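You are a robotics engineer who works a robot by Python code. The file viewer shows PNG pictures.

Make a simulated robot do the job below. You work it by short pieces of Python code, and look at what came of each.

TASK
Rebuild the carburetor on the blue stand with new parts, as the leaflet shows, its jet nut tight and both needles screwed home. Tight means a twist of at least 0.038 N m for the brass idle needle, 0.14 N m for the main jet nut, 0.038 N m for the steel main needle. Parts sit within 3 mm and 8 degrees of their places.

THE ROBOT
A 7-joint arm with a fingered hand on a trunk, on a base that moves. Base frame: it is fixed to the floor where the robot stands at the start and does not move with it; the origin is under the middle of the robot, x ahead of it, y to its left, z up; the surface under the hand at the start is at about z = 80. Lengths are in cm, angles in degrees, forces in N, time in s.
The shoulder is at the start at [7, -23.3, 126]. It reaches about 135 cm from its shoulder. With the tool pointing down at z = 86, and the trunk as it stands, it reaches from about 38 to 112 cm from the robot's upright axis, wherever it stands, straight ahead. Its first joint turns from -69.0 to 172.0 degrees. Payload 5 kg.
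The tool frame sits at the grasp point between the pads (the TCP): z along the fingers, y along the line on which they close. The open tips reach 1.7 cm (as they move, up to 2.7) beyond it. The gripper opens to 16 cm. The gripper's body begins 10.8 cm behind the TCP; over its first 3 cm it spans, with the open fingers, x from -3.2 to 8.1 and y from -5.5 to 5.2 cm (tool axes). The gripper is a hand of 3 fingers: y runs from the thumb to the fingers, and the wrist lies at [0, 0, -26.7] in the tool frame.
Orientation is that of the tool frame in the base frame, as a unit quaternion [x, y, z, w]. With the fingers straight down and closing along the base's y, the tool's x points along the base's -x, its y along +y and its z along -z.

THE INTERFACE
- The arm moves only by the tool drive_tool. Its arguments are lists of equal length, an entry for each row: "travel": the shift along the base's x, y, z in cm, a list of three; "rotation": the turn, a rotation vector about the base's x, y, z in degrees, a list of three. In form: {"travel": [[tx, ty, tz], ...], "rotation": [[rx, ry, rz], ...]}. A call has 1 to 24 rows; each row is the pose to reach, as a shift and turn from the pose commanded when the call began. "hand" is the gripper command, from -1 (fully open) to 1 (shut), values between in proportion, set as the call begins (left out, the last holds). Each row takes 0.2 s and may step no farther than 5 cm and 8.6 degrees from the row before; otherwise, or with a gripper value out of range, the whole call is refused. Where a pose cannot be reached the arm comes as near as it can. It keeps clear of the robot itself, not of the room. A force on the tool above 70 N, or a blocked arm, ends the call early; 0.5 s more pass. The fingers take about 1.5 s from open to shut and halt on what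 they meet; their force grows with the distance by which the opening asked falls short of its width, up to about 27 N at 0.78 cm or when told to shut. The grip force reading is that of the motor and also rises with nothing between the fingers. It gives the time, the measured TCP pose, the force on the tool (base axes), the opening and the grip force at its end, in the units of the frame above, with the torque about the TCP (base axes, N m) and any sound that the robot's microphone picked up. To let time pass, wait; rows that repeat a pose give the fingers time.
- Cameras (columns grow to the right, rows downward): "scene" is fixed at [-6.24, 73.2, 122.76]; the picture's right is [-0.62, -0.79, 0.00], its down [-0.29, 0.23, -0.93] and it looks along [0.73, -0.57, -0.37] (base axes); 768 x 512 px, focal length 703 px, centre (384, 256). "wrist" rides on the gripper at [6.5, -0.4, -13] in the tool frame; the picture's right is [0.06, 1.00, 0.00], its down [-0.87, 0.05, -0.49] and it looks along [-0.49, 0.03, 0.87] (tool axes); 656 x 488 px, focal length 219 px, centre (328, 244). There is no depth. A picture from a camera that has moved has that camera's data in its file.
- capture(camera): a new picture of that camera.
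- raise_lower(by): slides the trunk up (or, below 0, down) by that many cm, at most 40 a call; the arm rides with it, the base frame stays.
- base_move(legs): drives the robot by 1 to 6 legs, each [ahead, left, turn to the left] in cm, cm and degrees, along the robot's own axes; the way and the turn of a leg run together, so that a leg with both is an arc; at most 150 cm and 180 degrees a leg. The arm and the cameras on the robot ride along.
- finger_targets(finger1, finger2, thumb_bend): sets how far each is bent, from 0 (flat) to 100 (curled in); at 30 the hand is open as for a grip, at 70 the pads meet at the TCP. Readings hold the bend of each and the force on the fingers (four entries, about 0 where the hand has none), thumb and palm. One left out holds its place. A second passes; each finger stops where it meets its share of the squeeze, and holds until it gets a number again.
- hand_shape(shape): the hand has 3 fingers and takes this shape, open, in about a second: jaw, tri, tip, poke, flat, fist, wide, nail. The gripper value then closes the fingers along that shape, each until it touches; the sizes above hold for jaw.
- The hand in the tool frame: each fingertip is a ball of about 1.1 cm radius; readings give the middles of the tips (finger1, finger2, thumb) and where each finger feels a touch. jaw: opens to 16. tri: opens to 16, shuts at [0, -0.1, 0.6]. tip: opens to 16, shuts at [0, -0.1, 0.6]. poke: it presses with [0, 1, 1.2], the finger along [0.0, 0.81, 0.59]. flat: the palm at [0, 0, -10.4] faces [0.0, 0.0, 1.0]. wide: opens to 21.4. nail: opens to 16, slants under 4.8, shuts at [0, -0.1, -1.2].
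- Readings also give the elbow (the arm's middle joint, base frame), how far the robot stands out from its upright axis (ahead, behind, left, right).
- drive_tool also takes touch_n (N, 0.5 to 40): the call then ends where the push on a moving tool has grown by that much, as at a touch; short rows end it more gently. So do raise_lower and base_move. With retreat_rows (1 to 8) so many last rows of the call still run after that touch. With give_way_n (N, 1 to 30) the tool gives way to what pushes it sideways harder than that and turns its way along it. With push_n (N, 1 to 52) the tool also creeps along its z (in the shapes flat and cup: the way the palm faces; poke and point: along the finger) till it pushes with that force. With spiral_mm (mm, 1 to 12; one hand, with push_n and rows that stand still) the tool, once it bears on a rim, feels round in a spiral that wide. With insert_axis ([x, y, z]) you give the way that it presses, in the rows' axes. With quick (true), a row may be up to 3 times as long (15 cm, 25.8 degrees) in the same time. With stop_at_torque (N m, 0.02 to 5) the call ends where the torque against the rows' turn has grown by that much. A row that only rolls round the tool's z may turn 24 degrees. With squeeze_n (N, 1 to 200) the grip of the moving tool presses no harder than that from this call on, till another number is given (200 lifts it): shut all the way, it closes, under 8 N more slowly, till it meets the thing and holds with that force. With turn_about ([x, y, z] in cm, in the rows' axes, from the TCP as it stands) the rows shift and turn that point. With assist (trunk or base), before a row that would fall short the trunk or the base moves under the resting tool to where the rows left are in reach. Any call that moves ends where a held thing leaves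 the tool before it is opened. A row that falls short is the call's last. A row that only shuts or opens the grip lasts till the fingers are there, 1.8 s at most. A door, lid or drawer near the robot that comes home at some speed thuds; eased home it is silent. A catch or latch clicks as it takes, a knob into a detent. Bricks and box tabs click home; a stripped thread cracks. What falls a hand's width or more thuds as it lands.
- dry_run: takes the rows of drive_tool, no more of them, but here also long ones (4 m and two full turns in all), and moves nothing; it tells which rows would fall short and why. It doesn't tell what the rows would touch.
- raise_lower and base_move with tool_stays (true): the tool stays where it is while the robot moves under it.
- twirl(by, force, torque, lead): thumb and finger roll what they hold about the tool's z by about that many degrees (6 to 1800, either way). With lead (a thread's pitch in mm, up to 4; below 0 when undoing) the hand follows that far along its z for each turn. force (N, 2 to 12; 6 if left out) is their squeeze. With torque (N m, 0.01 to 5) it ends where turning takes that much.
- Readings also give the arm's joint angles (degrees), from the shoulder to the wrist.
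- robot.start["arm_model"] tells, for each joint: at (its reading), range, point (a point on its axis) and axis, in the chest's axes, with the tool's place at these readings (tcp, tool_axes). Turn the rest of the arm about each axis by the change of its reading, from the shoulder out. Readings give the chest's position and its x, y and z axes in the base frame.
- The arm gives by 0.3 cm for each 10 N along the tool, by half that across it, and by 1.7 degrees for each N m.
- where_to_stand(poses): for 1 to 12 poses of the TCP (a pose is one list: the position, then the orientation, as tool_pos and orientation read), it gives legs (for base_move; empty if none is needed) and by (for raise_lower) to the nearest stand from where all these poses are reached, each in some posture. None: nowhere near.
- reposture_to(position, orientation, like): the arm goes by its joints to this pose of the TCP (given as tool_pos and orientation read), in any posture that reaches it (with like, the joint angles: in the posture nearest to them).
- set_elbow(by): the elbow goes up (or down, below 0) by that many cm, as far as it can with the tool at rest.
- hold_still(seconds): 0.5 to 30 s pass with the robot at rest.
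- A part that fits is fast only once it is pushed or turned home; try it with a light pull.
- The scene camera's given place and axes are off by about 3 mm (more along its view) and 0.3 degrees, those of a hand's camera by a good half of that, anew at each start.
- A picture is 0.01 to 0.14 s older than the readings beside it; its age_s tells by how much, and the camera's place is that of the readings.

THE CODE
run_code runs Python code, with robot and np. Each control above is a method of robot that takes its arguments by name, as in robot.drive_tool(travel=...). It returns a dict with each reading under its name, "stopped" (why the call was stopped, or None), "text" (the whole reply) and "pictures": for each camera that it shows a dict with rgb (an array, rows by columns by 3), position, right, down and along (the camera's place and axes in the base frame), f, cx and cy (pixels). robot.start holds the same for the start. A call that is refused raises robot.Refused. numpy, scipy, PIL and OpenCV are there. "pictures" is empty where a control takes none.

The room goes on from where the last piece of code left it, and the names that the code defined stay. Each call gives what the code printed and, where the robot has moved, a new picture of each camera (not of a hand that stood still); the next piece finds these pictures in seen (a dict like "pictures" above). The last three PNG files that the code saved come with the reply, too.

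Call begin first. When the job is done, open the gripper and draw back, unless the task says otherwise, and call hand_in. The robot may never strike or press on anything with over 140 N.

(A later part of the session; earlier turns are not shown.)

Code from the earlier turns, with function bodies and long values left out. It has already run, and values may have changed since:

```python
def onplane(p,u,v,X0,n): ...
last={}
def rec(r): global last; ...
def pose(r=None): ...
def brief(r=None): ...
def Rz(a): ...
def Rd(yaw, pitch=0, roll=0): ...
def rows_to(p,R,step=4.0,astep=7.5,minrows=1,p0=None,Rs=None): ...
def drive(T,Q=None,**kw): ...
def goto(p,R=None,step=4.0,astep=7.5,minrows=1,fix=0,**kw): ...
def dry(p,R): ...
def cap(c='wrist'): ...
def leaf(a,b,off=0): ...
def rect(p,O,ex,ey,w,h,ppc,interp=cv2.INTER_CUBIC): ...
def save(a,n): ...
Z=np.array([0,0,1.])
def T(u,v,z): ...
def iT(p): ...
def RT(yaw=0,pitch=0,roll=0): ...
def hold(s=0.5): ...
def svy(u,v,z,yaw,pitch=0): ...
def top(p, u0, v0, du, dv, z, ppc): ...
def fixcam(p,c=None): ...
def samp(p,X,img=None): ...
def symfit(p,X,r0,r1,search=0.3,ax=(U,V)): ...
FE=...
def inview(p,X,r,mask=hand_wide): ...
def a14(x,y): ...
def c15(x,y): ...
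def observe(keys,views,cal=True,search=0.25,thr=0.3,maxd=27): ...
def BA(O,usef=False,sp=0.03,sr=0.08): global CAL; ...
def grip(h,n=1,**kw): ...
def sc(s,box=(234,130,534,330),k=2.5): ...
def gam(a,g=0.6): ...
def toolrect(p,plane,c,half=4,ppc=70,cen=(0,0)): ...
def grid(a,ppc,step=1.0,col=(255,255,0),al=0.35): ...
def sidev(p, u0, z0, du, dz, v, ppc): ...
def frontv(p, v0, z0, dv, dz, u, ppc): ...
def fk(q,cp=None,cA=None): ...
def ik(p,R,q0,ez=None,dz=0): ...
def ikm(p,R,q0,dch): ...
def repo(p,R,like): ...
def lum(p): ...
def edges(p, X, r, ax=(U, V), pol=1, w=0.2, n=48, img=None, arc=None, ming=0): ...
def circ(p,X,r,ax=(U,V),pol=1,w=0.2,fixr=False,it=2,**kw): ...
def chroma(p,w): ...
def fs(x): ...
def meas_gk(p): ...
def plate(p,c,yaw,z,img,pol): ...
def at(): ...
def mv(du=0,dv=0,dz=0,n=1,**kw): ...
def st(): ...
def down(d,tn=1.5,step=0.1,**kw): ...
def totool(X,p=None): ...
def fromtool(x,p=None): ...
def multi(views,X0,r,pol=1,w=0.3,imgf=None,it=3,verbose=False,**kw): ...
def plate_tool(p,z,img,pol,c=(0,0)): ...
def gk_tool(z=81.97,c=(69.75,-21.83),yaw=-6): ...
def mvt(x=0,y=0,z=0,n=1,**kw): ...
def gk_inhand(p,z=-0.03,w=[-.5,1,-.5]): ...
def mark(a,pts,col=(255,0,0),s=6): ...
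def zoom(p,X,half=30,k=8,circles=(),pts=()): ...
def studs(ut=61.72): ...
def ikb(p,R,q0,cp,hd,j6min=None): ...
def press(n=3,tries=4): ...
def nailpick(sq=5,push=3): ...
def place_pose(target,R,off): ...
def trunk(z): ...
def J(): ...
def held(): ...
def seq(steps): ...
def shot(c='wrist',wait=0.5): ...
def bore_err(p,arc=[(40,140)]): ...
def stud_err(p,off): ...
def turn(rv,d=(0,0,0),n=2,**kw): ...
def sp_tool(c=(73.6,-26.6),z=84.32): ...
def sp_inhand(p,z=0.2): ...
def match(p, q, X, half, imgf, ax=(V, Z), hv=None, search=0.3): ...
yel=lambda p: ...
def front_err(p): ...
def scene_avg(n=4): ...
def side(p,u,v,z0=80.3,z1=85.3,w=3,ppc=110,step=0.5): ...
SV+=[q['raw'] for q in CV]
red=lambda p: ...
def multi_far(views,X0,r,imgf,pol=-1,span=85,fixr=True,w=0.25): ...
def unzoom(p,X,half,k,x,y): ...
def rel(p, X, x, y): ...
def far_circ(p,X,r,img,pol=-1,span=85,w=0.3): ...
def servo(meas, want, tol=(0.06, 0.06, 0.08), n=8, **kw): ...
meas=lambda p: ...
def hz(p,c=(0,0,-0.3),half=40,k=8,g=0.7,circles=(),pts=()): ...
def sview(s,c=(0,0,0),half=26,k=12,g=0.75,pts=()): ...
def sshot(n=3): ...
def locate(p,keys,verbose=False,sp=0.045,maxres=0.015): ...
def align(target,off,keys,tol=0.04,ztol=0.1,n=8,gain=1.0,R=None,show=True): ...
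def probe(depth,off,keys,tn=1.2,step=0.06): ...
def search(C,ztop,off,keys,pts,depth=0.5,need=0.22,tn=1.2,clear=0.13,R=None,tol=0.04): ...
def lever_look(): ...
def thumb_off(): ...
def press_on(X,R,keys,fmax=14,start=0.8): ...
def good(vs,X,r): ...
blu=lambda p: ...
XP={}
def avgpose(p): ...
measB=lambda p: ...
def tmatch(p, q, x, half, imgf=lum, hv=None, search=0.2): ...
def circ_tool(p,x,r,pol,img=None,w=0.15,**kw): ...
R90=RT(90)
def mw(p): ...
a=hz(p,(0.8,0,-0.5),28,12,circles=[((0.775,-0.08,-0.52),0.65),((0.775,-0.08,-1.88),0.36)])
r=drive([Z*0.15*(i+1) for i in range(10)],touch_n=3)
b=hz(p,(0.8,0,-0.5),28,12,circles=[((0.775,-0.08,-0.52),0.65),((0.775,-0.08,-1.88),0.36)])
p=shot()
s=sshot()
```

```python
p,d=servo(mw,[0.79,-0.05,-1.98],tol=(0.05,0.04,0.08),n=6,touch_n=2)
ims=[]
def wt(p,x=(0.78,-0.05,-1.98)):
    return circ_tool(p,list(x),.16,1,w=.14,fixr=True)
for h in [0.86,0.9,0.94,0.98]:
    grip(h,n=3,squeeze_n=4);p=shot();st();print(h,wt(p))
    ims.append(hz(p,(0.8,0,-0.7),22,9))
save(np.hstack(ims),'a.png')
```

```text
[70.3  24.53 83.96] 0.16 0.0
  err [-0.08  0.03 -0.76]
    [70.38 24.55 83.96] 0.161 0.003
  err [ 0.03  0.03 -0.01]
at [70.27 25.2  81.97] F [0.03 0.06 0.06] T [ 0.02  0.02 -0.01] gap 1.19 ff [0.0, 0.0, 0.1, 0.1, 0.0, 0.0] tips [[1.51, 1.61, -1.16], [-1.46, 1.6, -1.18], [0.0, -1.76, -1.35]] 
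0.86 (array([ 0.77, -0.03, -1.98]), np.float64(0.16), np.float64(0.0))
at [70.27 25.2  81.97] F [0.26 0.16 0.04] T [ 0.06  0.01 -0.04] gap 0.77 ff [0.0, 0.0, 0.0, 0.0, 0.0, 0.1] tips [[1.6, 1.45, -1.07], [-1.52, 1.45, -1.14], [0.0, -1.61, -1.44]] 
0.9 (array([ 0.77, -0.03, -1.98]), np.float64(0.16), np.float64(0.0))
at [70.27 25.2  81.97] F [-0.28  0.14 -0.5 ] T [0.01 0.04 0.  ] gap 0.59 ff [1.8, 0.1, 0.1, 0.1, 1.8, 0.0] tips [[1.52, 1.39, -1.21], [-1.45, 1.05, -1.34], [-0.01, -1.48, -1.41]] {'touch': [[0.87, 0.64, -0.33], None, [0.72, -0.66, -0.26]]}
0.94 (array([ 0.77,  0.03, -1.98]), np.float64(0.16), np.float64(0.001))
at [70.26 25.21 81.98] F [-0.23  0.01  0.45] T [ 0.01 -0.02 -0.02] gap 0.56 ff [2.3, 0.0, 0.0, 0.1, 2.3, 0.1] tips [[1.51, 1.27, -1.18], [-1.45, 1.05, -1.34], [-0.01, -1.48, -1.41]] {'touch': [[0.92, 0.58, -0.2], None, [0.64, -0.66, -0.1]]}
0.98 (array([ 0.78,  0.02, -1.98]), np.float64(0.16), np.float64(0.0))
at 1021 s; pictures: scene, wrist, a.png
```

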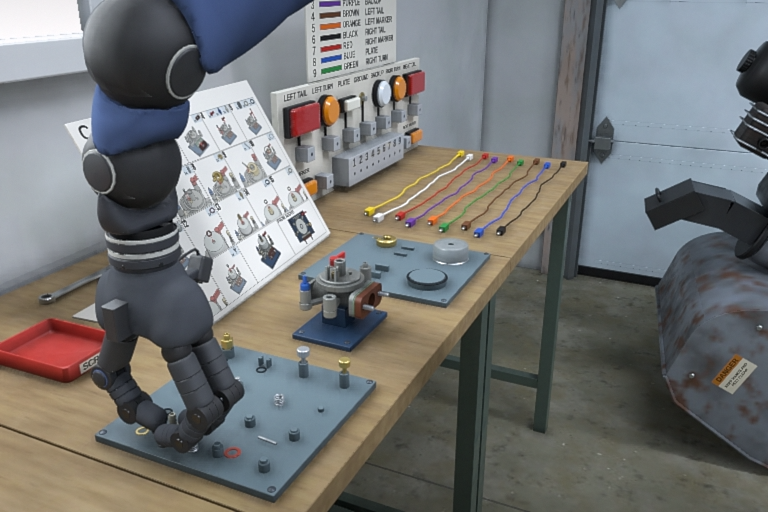

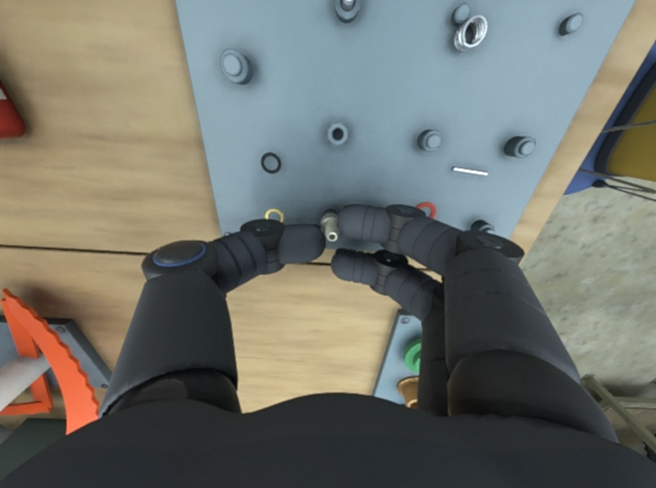

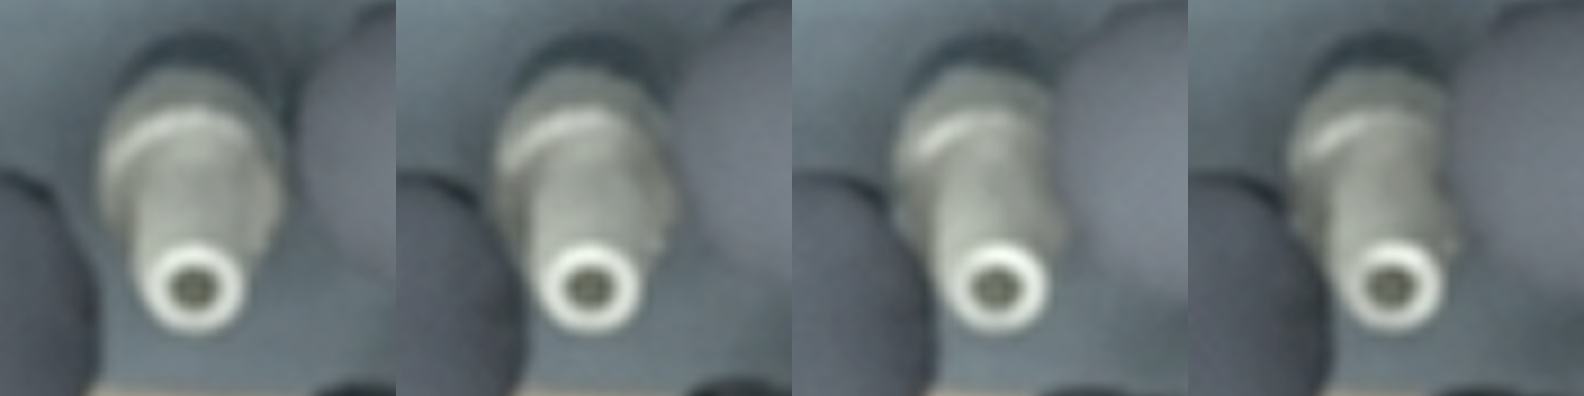

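```python
ims=[]
for k in range(4):
    r=drive([Z*0.08*(i+1) for i in range(4)]);p=shot();print(r['stopped'],wt(p));st()
    ims.append(hz(p,(0.8,0,-0.7),22,9))
    if r['stopped']: break
save(np.hstack(ims),'a.png')
```

```text
None (array([ 0.83,  0.03, -1.98]), np.float64(0.16), np.float64(0.001))
at [70.2  25.28 82.35] F [ 0.09 -0.   -0.51] T [ 0.02 -0.    0.08] gap 0.55 ff [2.3, 0.0, 0.0, 0.0, 2.3, 0.0] tips [[1.51, 1.27, -1.18], [-1.45, 1.05, -1.34], [-0.01, -1.48, -1.41]] {'touch': [[0.9, 0.61, -0.26], None, [0.66, -0.55, -0.21]]}
None (array([ 0.78,  0.04, -1.98]), np.float64(0.16), np.float64(0.007))
at [70.14 25.24 82.63] F [ 0.52 -0.25 -0.24] T [ 0.   -0.01 -0.03] gap 0.55 ff [2.2, 0.0, 0.0, 0.0, 2.2, 0.0] tips [[1.51, 1.27, -1.18], [-1.45, 1.05, -1.34], [-0.01, -1.48, -1.41]] {'touch': [[0.91, 0.59, -0.2], None, [0.69, -0.63, -0.23]]}
None (array([ 0.78,  0.04, -1.98]), np.float64(0.159), np.float64(0.006))
at [70.3  25.19 82.82] F [-0.15  0.4  -0.1 ] T [-0.01 -0.02 -0.01] gap 0.55 ff [2.3, 0.0, 0.1, 0.0, 2.2, 0.1] tips [[1.51, 1.27, -1.18], [-1.45, 1.05, -1.34], [-0.01, -1.48, -1.41]] {'touch': [[0.88, 0.64, -0.17], None, [0.63, -0.59, -0.31]]}
None (array([ 0.78,  0.04, -1.98]), np.float64(0.159), np.float64(0.007))
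at [70.22 25.26 83.36] F [-0.25  0.01 -0.65] T [-0.02  0.    0.03] gap 0.55 ff [2.2, 0.1, 0.0, 0.0, 2.2, 0.1] tips [[1.51, 1.27, -1.18], [-1.45, 1.05, -1.34], [-0.01, -1.48, -1.41]] {'touch': [[0.92, 0.6, -0.27], None, [0.7, -0.64, -0.21]]}
at 1027 s; pictures: scene, wrist, a.png
```

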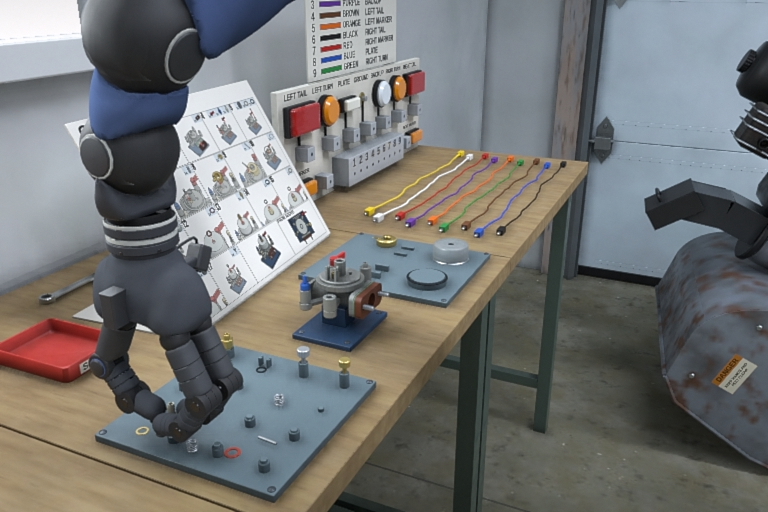

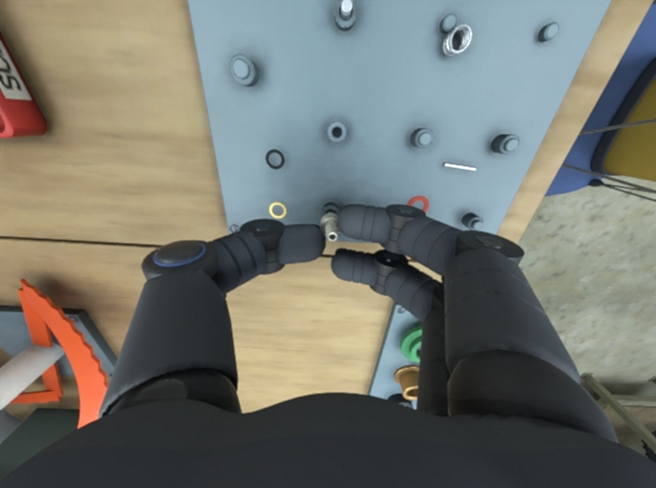

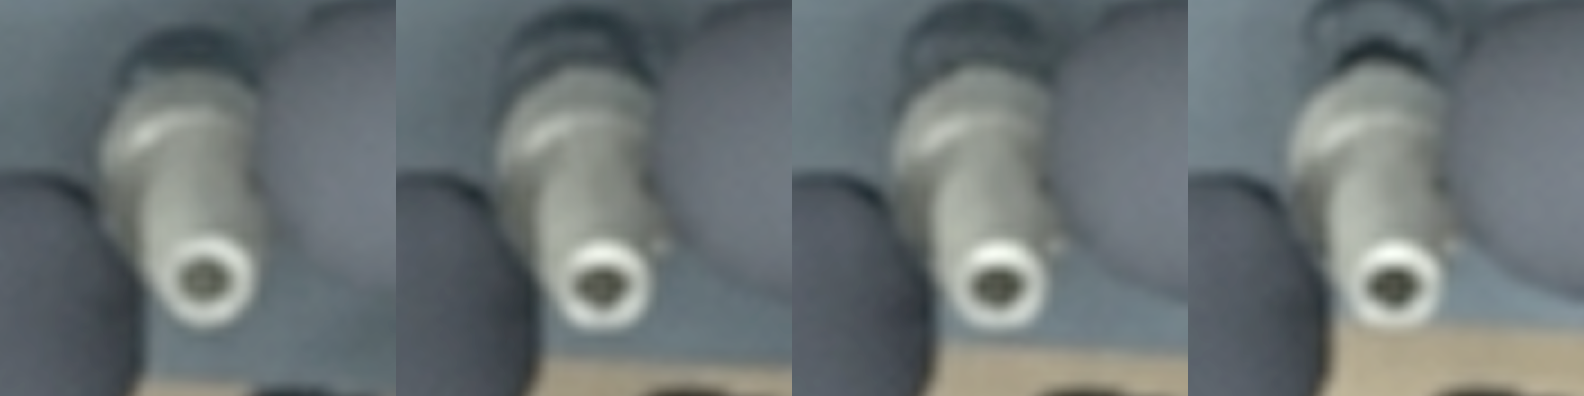

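```python
HW=FE['bwhite'][0];WOFF=[0.78,-0.02,1.1];RW=RT(105)
mv(dz=8,n=10)
r=goto(place_pose(HW+Z*3.5,RW,WOFF),RW,step=1.2,astep=2.5);st()
p=shot();print(wt(p))
keys=['tube','seat','bwhite','ihole','iboss']
q=locate(p,keys,verbose=True)
r=goto(place_pose(HW+Z*0.9,RW,WOFF),RW,step=0.5,touch_n=2);st()
p=shot();print(wt(p))
q=locate(p,keys,verbose=True)
print(iT(HW-fromtool(WOFF,q)))
save(hz(q,(0.8,0,0),28,14,circles=[(totool(HW,q),0.38),(totool(HW,q),0.77)]),'a.png')
```

```text
at [66.3   0.78 91.38] F [0.41 0.58 0.  ] T [ 0.04 -0.02  0.02] gap 0.55 ff [2.2, 0.0, 0.0, 0.1, 2.1, 0.0] tips [[1.51, 1.27, -1.18], [-1.45, 1.05, -1.34], [-0.01, -1.48, -1.41]] {'touch': [[0.88, 0.61, -0.1], None, [0.77, -0.57, -0.23]]}
(array([ 0.79,  0.04, -1.98]), np.float64(0.159), np.float64(0.007))
    tube [-0.013, 0.004, 0.0] 0.47 0.01 48
    seat [-0.04, 0.006, 0.0] 0.303 0.009 48
    bwhite [-0.041, 0.037, 0.0] 0.369 0.011 48
    ihole [-0.06, -0.028, 0.0] 0.284 0.002 48
    iboss [-0.037, -0.04, 0.0] 0.779 0.011 48
at [66.24  0.93 88.7 ] F [ 0.05  0.09 -0.9 ] T [ 0.   -0.01  0.01] gap 0.55 ff [2.2, 0.0, 0.1, 0.0, 2.3, 0.1] tips [[1.51, 1.27, -1.18], [-1.45, 1.05, -1.34], [-0.01, -1.48, -1.41]] {'touch': [[0.87, 0.6, -0.31], None, [0.73, -0.59, -0.25]]}
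(array([ 0.79,  0.03, -1.98]), np.float64(0.152), np.float64(0.001))
    tube [-0.069, 0.008, 0.0] 0.483 0.013 48
    seat [-0.097, -0.014, 0.0] 0.312 0.009 48
    bwhite [-0.05, 0.024, 0.0] 0.395 0.012 38
    ihole [-0.105, 0.01, 0.0] 0.28 0.0 48
    iboss [-0.094, -0.01, 0.0] 0.773 0.01 48
[-0.   -0.06 -0.79]
at 1037 s; pictures: scene, wrist, a.png
```

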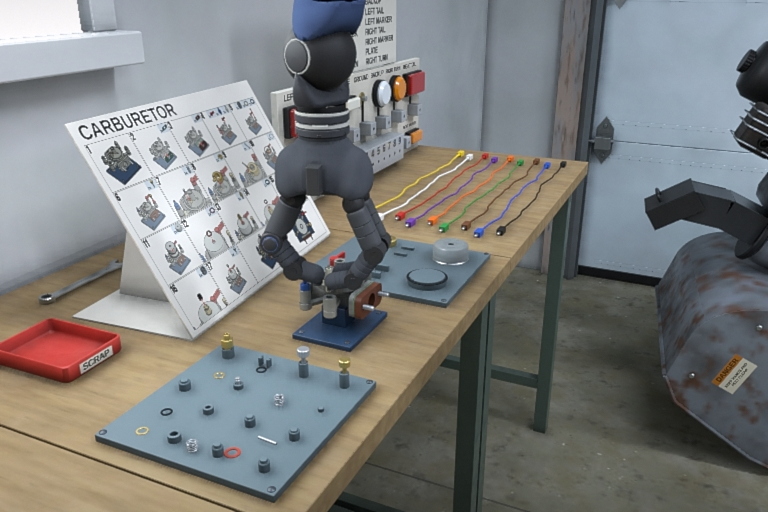

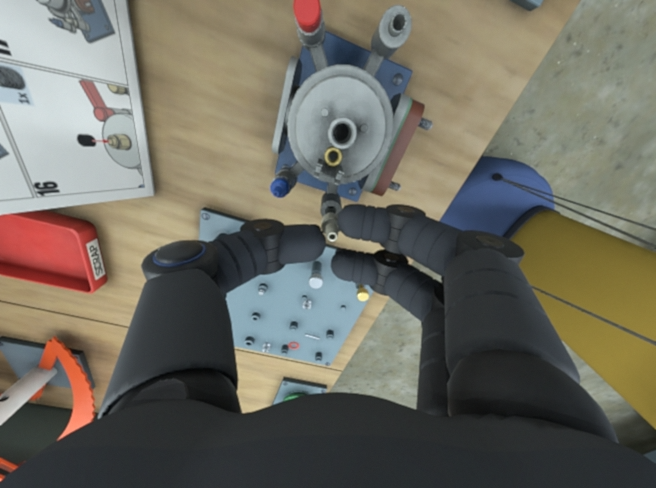

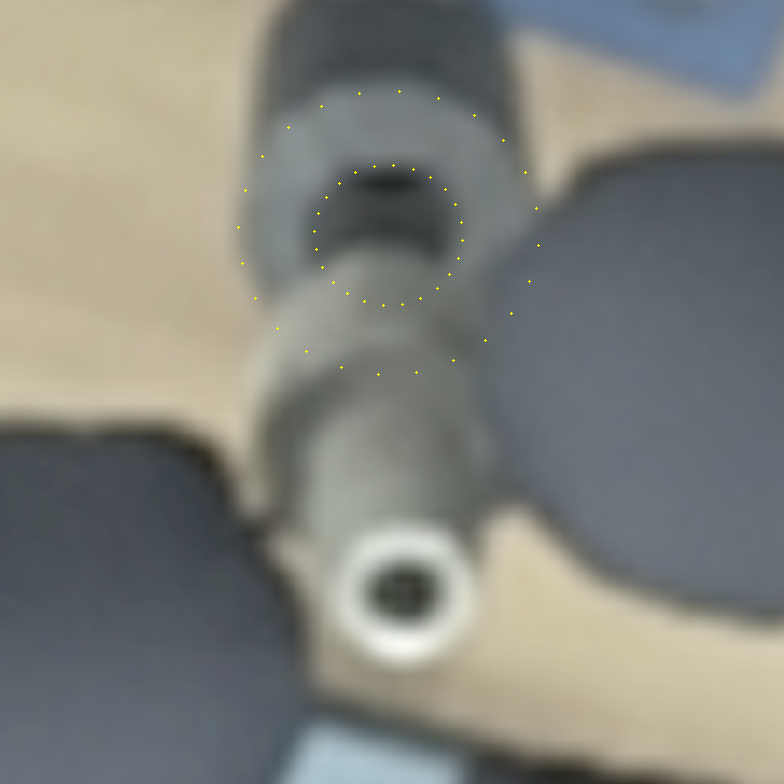

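```python
keys=['tube','seat','ihole','iboss']
WOFF=[0.78,-0.04,1.1]
q,d=align(HW+Z*0.25,WOFF,keys,tol=0.04,ztol=0.1,n=5,R=RW)
a=hz(q,(0.8,0,0),28,12,circles=[(totool(HW,q),0.38)])
q,X=probe(0.9,WOFF,keys);st();print(wt(q))
save(np.hstack([a,hz(q,(0.8,0,0),28,12,circles=[(totool(HW,q),0.77)])]),'a.png')
```

```text
err [-0.015, -0.062, -0.55] 4
  err [-0.041, -0.014, 0.008] 3
  err [-0.037, -0.017, 0.008] 3
  err [0.09, -0.007, -0.004] 4
  err [-0.042, -0.017, -0.097] 4
probe free [66.391, 0.121, 86.181] F [ 0.42  0.   -0.05] ff [2.1, 0.1, 0.1, 0.0, 2.4, 0.0]
at [66.14  0.81 87.33] F [ 0.42  0.   -0.05] T [-0.   -0.02 -0.02] gap 0.55 ff [2.1, 0.1, 0.1, 0.0, 2.4, 0.0] tips [[1.51, 1.27, -1.18], [-1.45, 1.05, -1.34], [-0.01, -1.48, -1.41]] {'touch': [[0.95, 0.61, -0.21], None, [0.7, -0.6, -0.22]]}
(array([ 0.73,  0.05, -1.98]), np.float64(0.159), np.float64(0.007))
at 1046 s; pictures: scene, wrist, a.png
```

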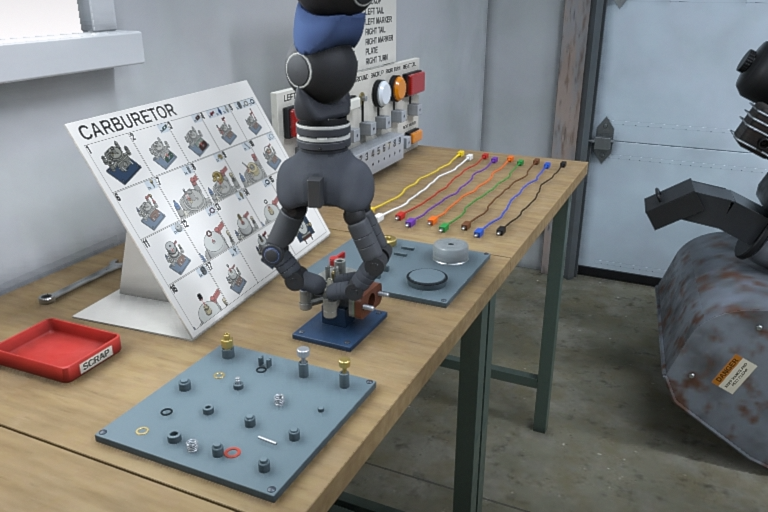

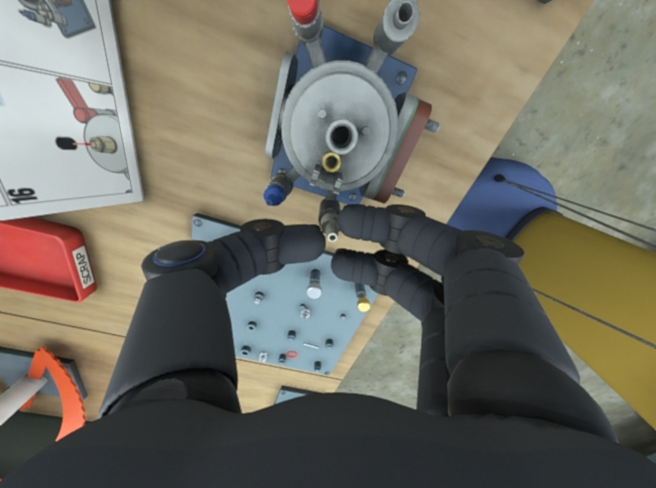

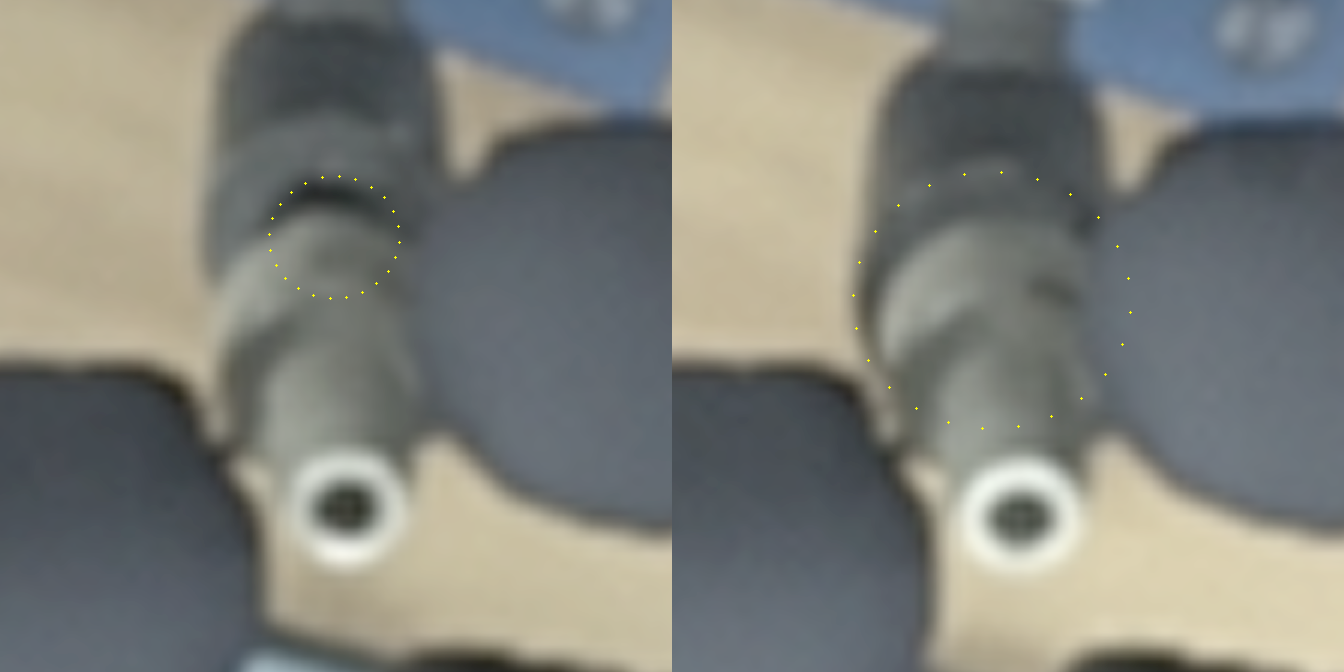

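```python
q,X=probe(0.55,WOFF,keys,tn=1.5);st()
if X[2]<85.95:
    grip(0.82,n=3);st()
    mv(dz=3.5,n=7)
    q=locate(shot(),keys);s=sshot()
    save(np.hstack([gam(zoom(q,HW+Z*0.8,22,16),.7),gam(zoom(s,HW+Z*0.8,22,16),0.7)]),'a.png')
```

```text
probe TOUCH [66.442, 0.132, 85.958] F [0.34 0.02 0.29] ff [2.1, 0.1, 0.1, 0.1, 2.7, 0.0]
at [66.26  0.93 87.02] F [0.34 0.02 0.29] T [0.04 0.   0.03] gap 0.5 ff [2.1, 0.1, 0.1, 0.1, 2.7, 0.0] tips [[1.51, 1.27, -1.18], [-1.45, 1.05, -1.34], [0.0, -1.47, -1.31]] {'touch': [[0.97, 0.55, -0.25], None, [0.68, -0.71, -0.2]]}
at 1048 s; pictures: scene, wrist
```

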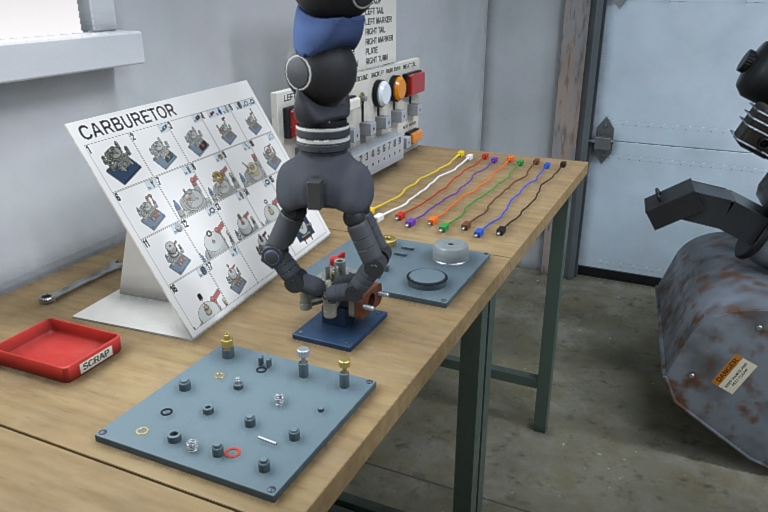

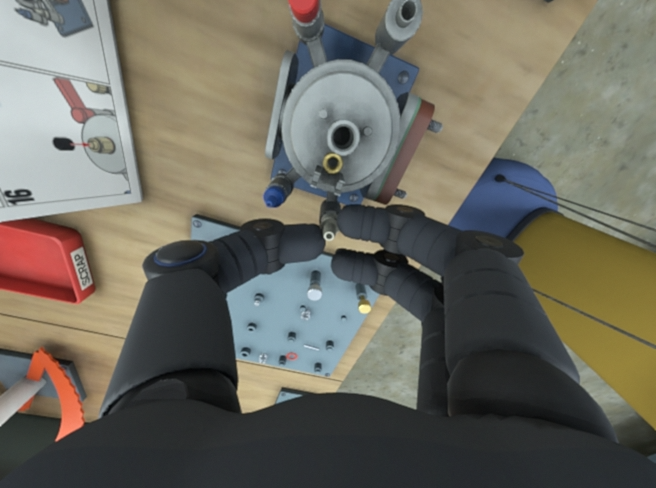

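```python
print(wt(q))
a=hz(q,(0.8,0,0),22,12,circles=[(totool(HW,q),0.77)])
grip(0.82,n=3);st()
mv(dz=3.5,n=7)
q=locate(shot(),keys);s=sshot()
save(np.hstack([a,gam(zoom(q,HW+Z*0.8,22,12),.7),gam(zoom(s,HW+Z*0.8,22,12),0.7)]),'a.png')
```

```text
(array([ 0.81, -0.15, -1.98]), np.float64(0.16), np.float64(0.001))
at [66.25  0.92 87.01] F [ 0.01  0.1  -0.02] T [-0.01  0.    0.03] gap 1.37 ff [0.0, 0.1, 0.0, 0.0, 0.0, 0.0] tips [[1.46, 1.69, -1.29], [-1.45, 1.77, -1.12], [0.02, -1.88, -1.31]]
at 1052 s; pictures: scene, wrist, a.png
```

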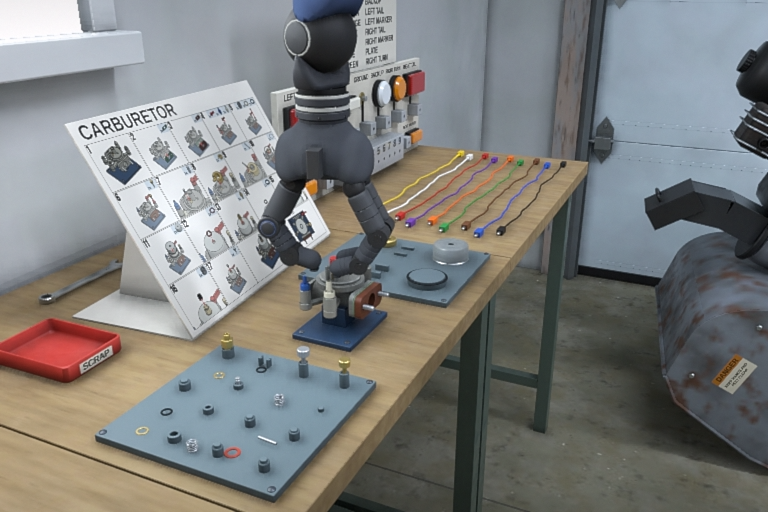

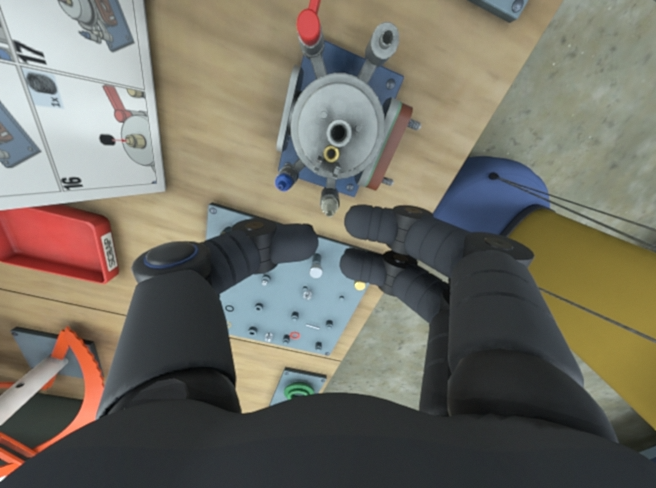

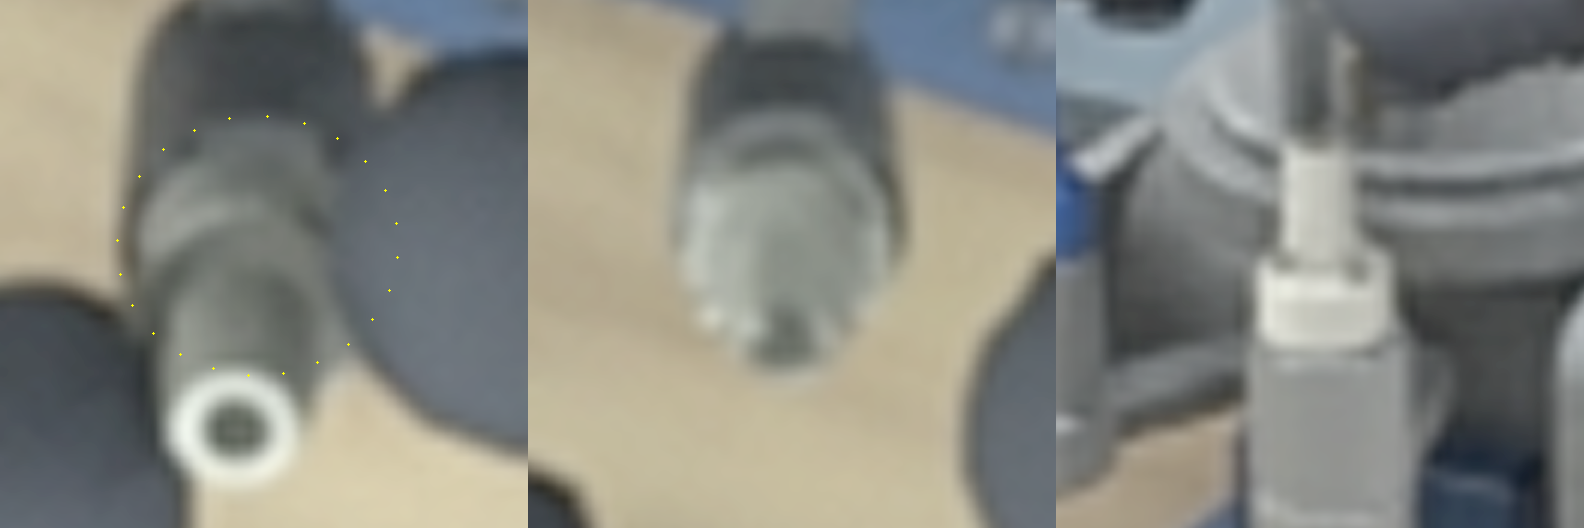

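```python
grip(0.7,n=2)
press_on(HW+Z*2.16,RW,keys,fmax=12)
mv(dz=2.5,n=3)
q=locate(shot(),keys);s=sshot()
save(np.hstack([gam(zoom(q,HW+Z*0.8,30,12),.7),gam(zoom(s,HW+Z*0.8,30,12),0.7)]),'a.png')
```

```text
first touch True [66.5  0.1 88.7]
0.18 2.3 -1.34  | 0.16 3.3 -1.34  | 0.08 5.3 -1.44  | 0.07 6.4 -1.44  | 0.08 8.6 -1.26  | 0.08 11.3 -1.26  | 0.04 13.6 -1.38  | 
second touch [66.52  0.2  89.01]
at 1071 s; pictures: scene, wrist, a.png
```

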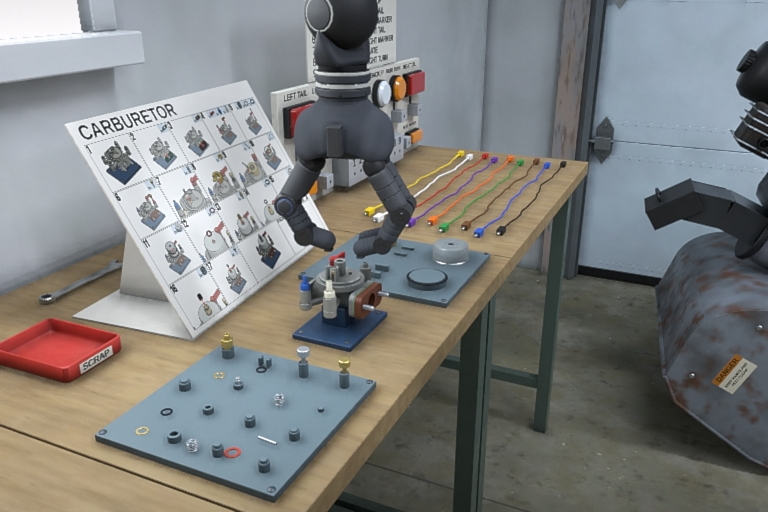

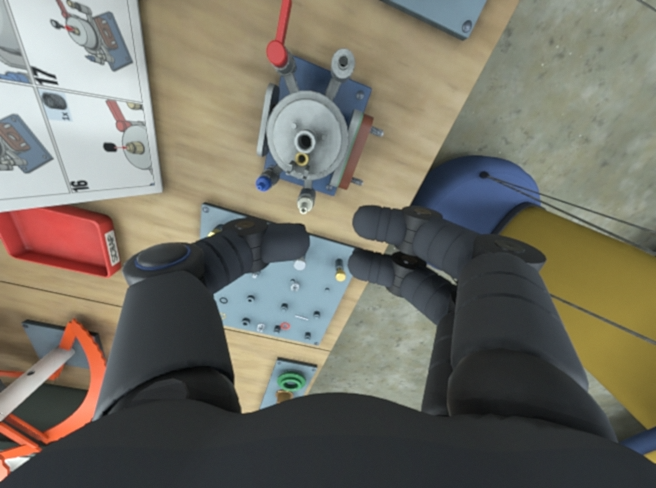

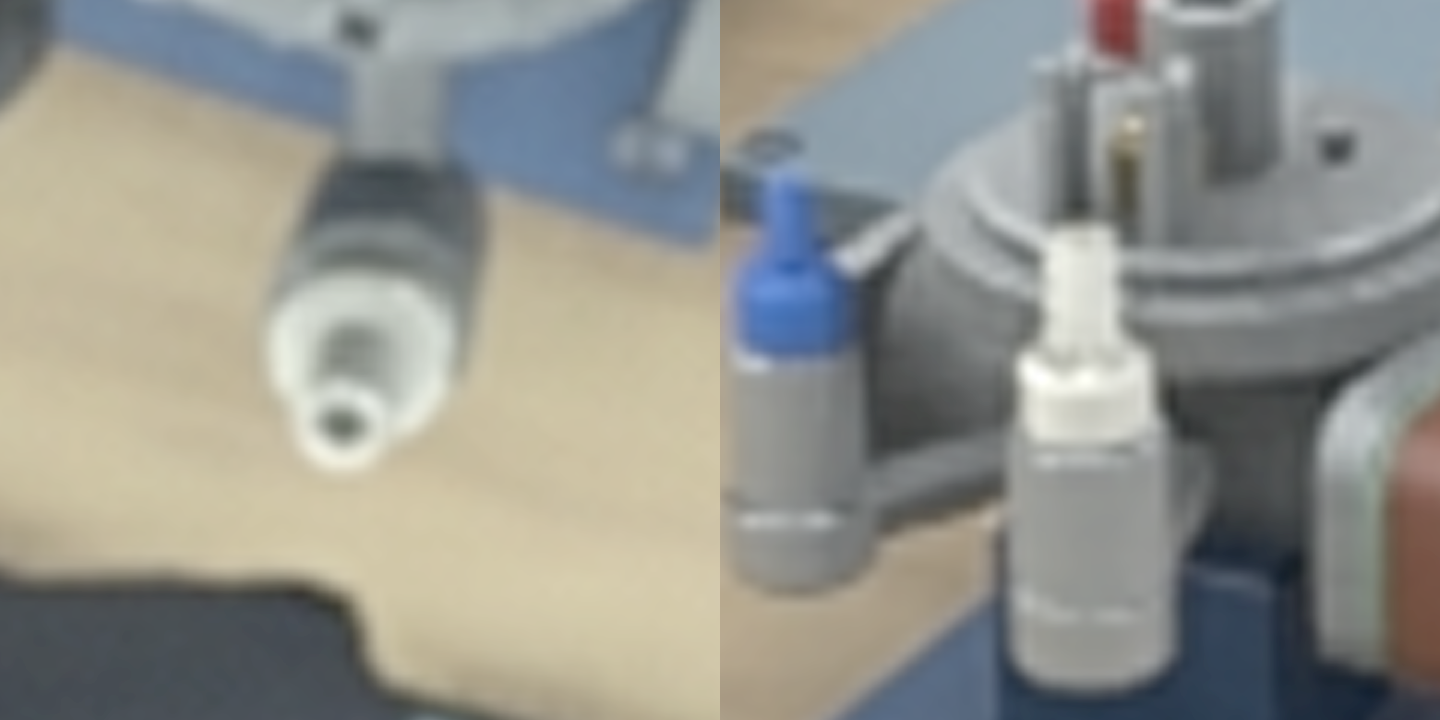

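```python
mv(dz=4,n=2)
for h,sq in [(0.9,4),(0.95,4),(1.0,4),(1.0,8),(1.0,15),(1.0,27)]:
    grip(h,n=5,squeeze_n=sq);hold(0.7);print(h,sq,last['opening'] if 'opening' in last else '',last['fingertips'],last['finger forces'])
p=shot();save(hz(p,(0.3,0,-0.7),40,10),'a.png')
grip(0.76,n=3,squeeze_n=4)
O1=T(74.1,21.17,81.0);R258=RT(258)
print(dry(place_pose(O1+Z*10,RT(180),[0.775,-0.05,0]),RT(180)))
```

```text
0.9 4  [[1.46, 1.58, -1.25], [-1.47, 1.39, -1.17], [0.04, -1.61, -1.26]] [0.0, 0.1, 0.1, 0.0, 0.0, 0.1]
0.95 4  [[1.49, 1.23, -1.15], [-1.53, 1.34, -1.1], [0.02, -1.35, -1.3]] [0.0, 0.0, 0.0, 0.1, 0.1, 0.0]
1.0 4  [[1.52, 0.67, -1.29], [-1.42, 0.58, -1.27], [0.01, -0.87, -1.5]] [0.0, 0.0, 0.0, 0.0, 0.0, 0.1]
1.0 8  [[1.45, 0.52, -1.34], [-1.48, 0.48, -1.32], [-0.06, -0.66, -1.44]] [0.0, 0.0, 0.0, 0.0, 0.0, 0.0]
1.0 15  [[1.45, 0.52, -1.34], [-1.55, 0.51, -1.23], [-0.06, -0.66, -1.44]] [0.0, 0.0, 0.0, 0.1, 0.1, 0.0]
1.0 27  [[1.45, 0.52, -1.34], [-1.5, 0.52, -1.32], [0.04, -0.65, -1.37]] [0.1, 0.0, 0.1, 0.1, 0.1, 0.1]
every row is in reach
fingertips at the last pose, as now bent (base frame): [[58.0, 50.9, 92.2], [55.3, 49.6, 92.2], [54.7, 54.0, 92.3]]
at 1087 s; pictures: scene, wrist, a.png
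```

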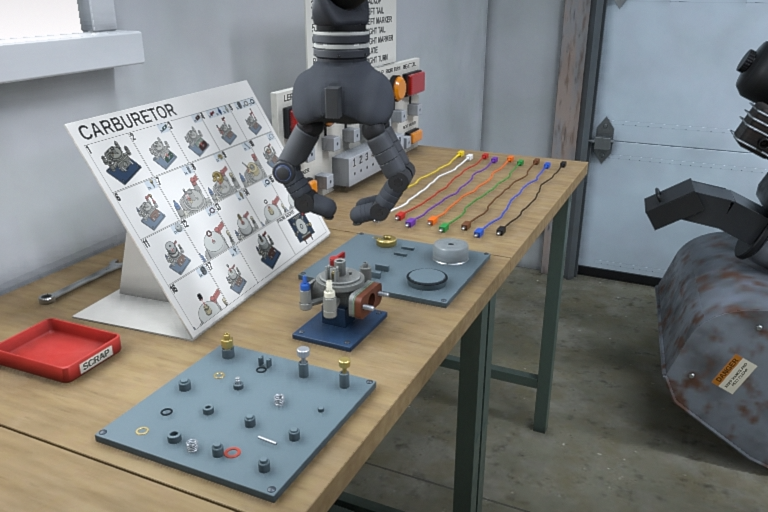

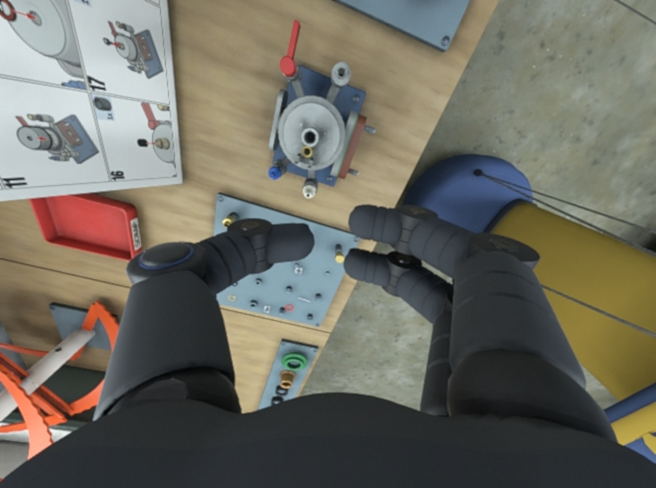

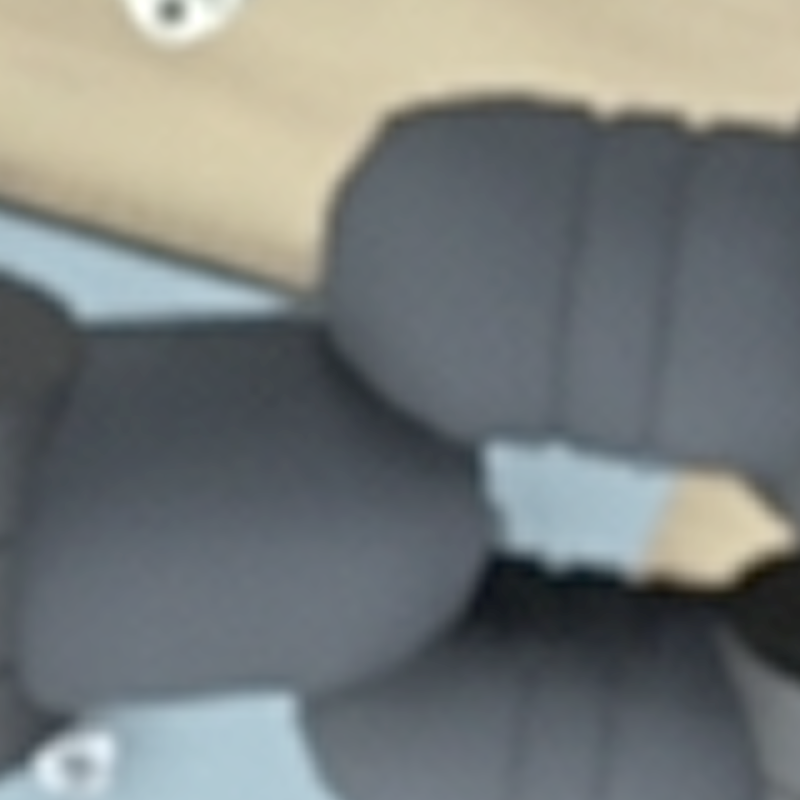

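```python
POFF=[0.775,-0.05,0]
goto(place_pose(T(72,15,97),RT(180),POFF),RT(180),step=3,astep=7)
print(dry(place_pose(O1+Z*3,R258,POFF),R258))
goto(place_pose(O1+Z*10,R258,POFF),R258,step=3,astep=7)
goto(place_pose(O1+Z*2.5,R258,POFF),R258,step=2);J()
p=shot()
X,r,res,n=circ(p,O1,0.62,pol=1,w=0.3,it=4);print(iT(X),r,res,n)
X2,r2,res,n=circ(p,X,0.4,pol=-1,w=0.15,it=4);print(iT(X2),r2,res,n)
save(zoom(p,X,70,6,circles=[(X,r),(X2,r2)]),'a.png')
```

```text
every row is in reach
fingertips at the last pose, as now bent (base frame): [[58.3, 53.6, 85.2], [59.0, 50.7, 85.2], [54.6, 51.1, 85.3]]
J [113.9, -0.4, -135.9, 86.6, -45.4, 25.9, -170.3] chest z 124.07 elbow [ 51.48  -8.46 144.22] at [73.86 20.3  83.56] None
[74.11 21.31 81.  ] 0.6071962990798466 0.000514101715771038 48
[74.11 21.31 81.  ] 0.42175837123095894 0.0008505917126677572 48
at 1094 s; pictures: scene, wrist, a.png
```

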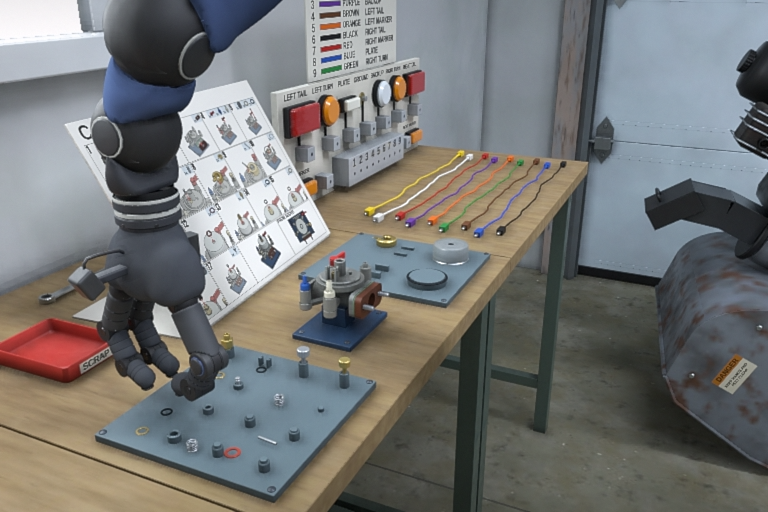

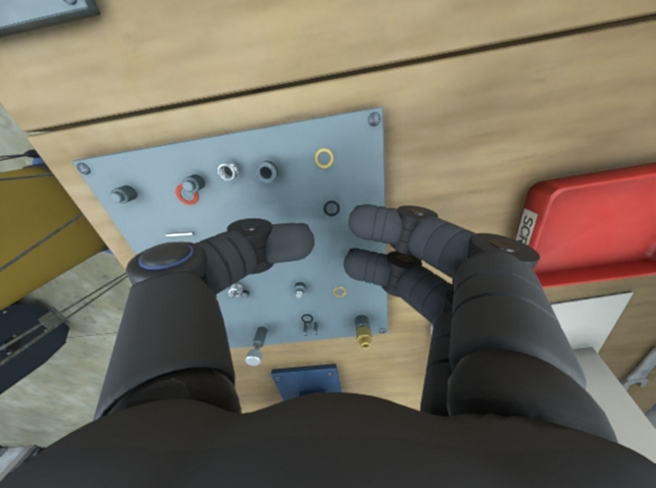

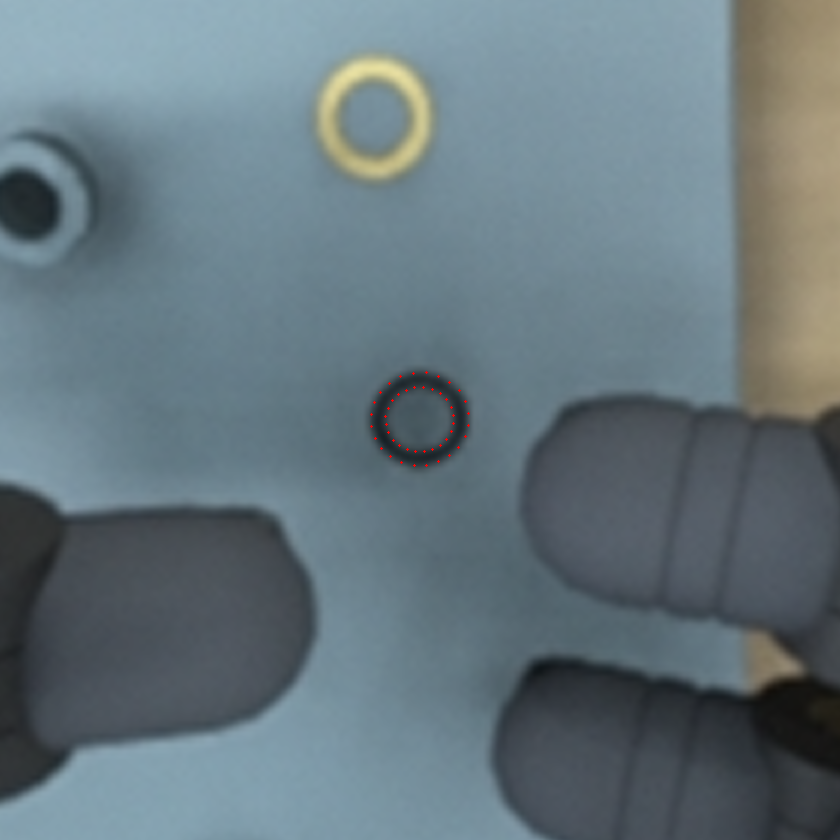

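```python
RING={}
def mk_ring(X0,ro,ri,pol=1,imgf=None,z=80.98):
    X0=np.array(X0,float);X0[2]=z
    def m(p):
        img=None if imgf is None else imgf(p)
        X,r,res,n=circ(p,X0,ro,pol=pol,w=0.3,it=3,img=img)
        X2,r2,res2,n2=circ(p,X,ri,pol=-pol,w=0.12,it=3,img=img)
        print('   ring',iT(X),round(r,3),round(res,3),iT(X2-X),round(r2,3),round(res2,3))
        return (X+X2)/2 if res2<0.02 and np.linalg.norm(X2-X)<0.06 else X
    return m
mo=mk_ring(X,0.61,0.42)
grip(0.8,n=2)
goto(place_pose(X+Z*0.3,R258,POFF),R258,step=0.4,touch_n=2)
p,d=servo(mo,[0.775,-0.05,0.2],tol=(0.05,0.03,0.12),n=6,touch_n=2)
r=down(1.0,tn=1.5,step=0.06);st()
p=shot();print(totool(mo(p),p));st()
save(hz(p,(0.8,0,-0.5),40,10,circles=[((0.775,-0.05,-0.18),0.61)]),'a.png')
```

```text
ring [74.14 21.19 80.98] 0.614 0.002 [0. 0. 0.] 0.413 0.006
  err [-0.01 -0.25  0.05]
   ring [74.15 21.08 80.98] 0.615 0.001 [-0.01  0.01  0.  ] 0.415 0.008
  err [-0.02 -0.02 -0.08]
at [74.09 20.39 80.94] F [0.05 0.31 0.5 ] T [ 0.04 -0.    0.01] gap 1.73 ff [0.1, 0.0, 0.0, 0.0, 1.4, 0.0] tips [[1.47, 1.97, -1.22], [-1.5, 1.87, -1.11], [0.03, -1.95, -1.3]] {'touch': [None, None, [0.0, -1.89, -0.08]]}
   ring [74.05 21.16 80.98] 0.613 0.002 [-0.    0.01  0.  ] 0.413 0.006
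[ 0.84 -0.1  -0.32]
at [74.11 20.38 80.93] F [-0.21 -0.1   1.04] T [ 0.02 -0.01  0.  ] gap 1.72 ff [0.6, 0.2, 0.0, 0.0, 0.4, 0.0] tips [[1.47, 1.97, -1.22], [-1.5, 1.87, -1.11], [0.03, -1.95, -1.3]] {'touch': [[1.45, 1.88, -0.1], None, [0.03, -2.04, -0.07]]}
at 1101 s; pictures: scene, wrist, a.png
```

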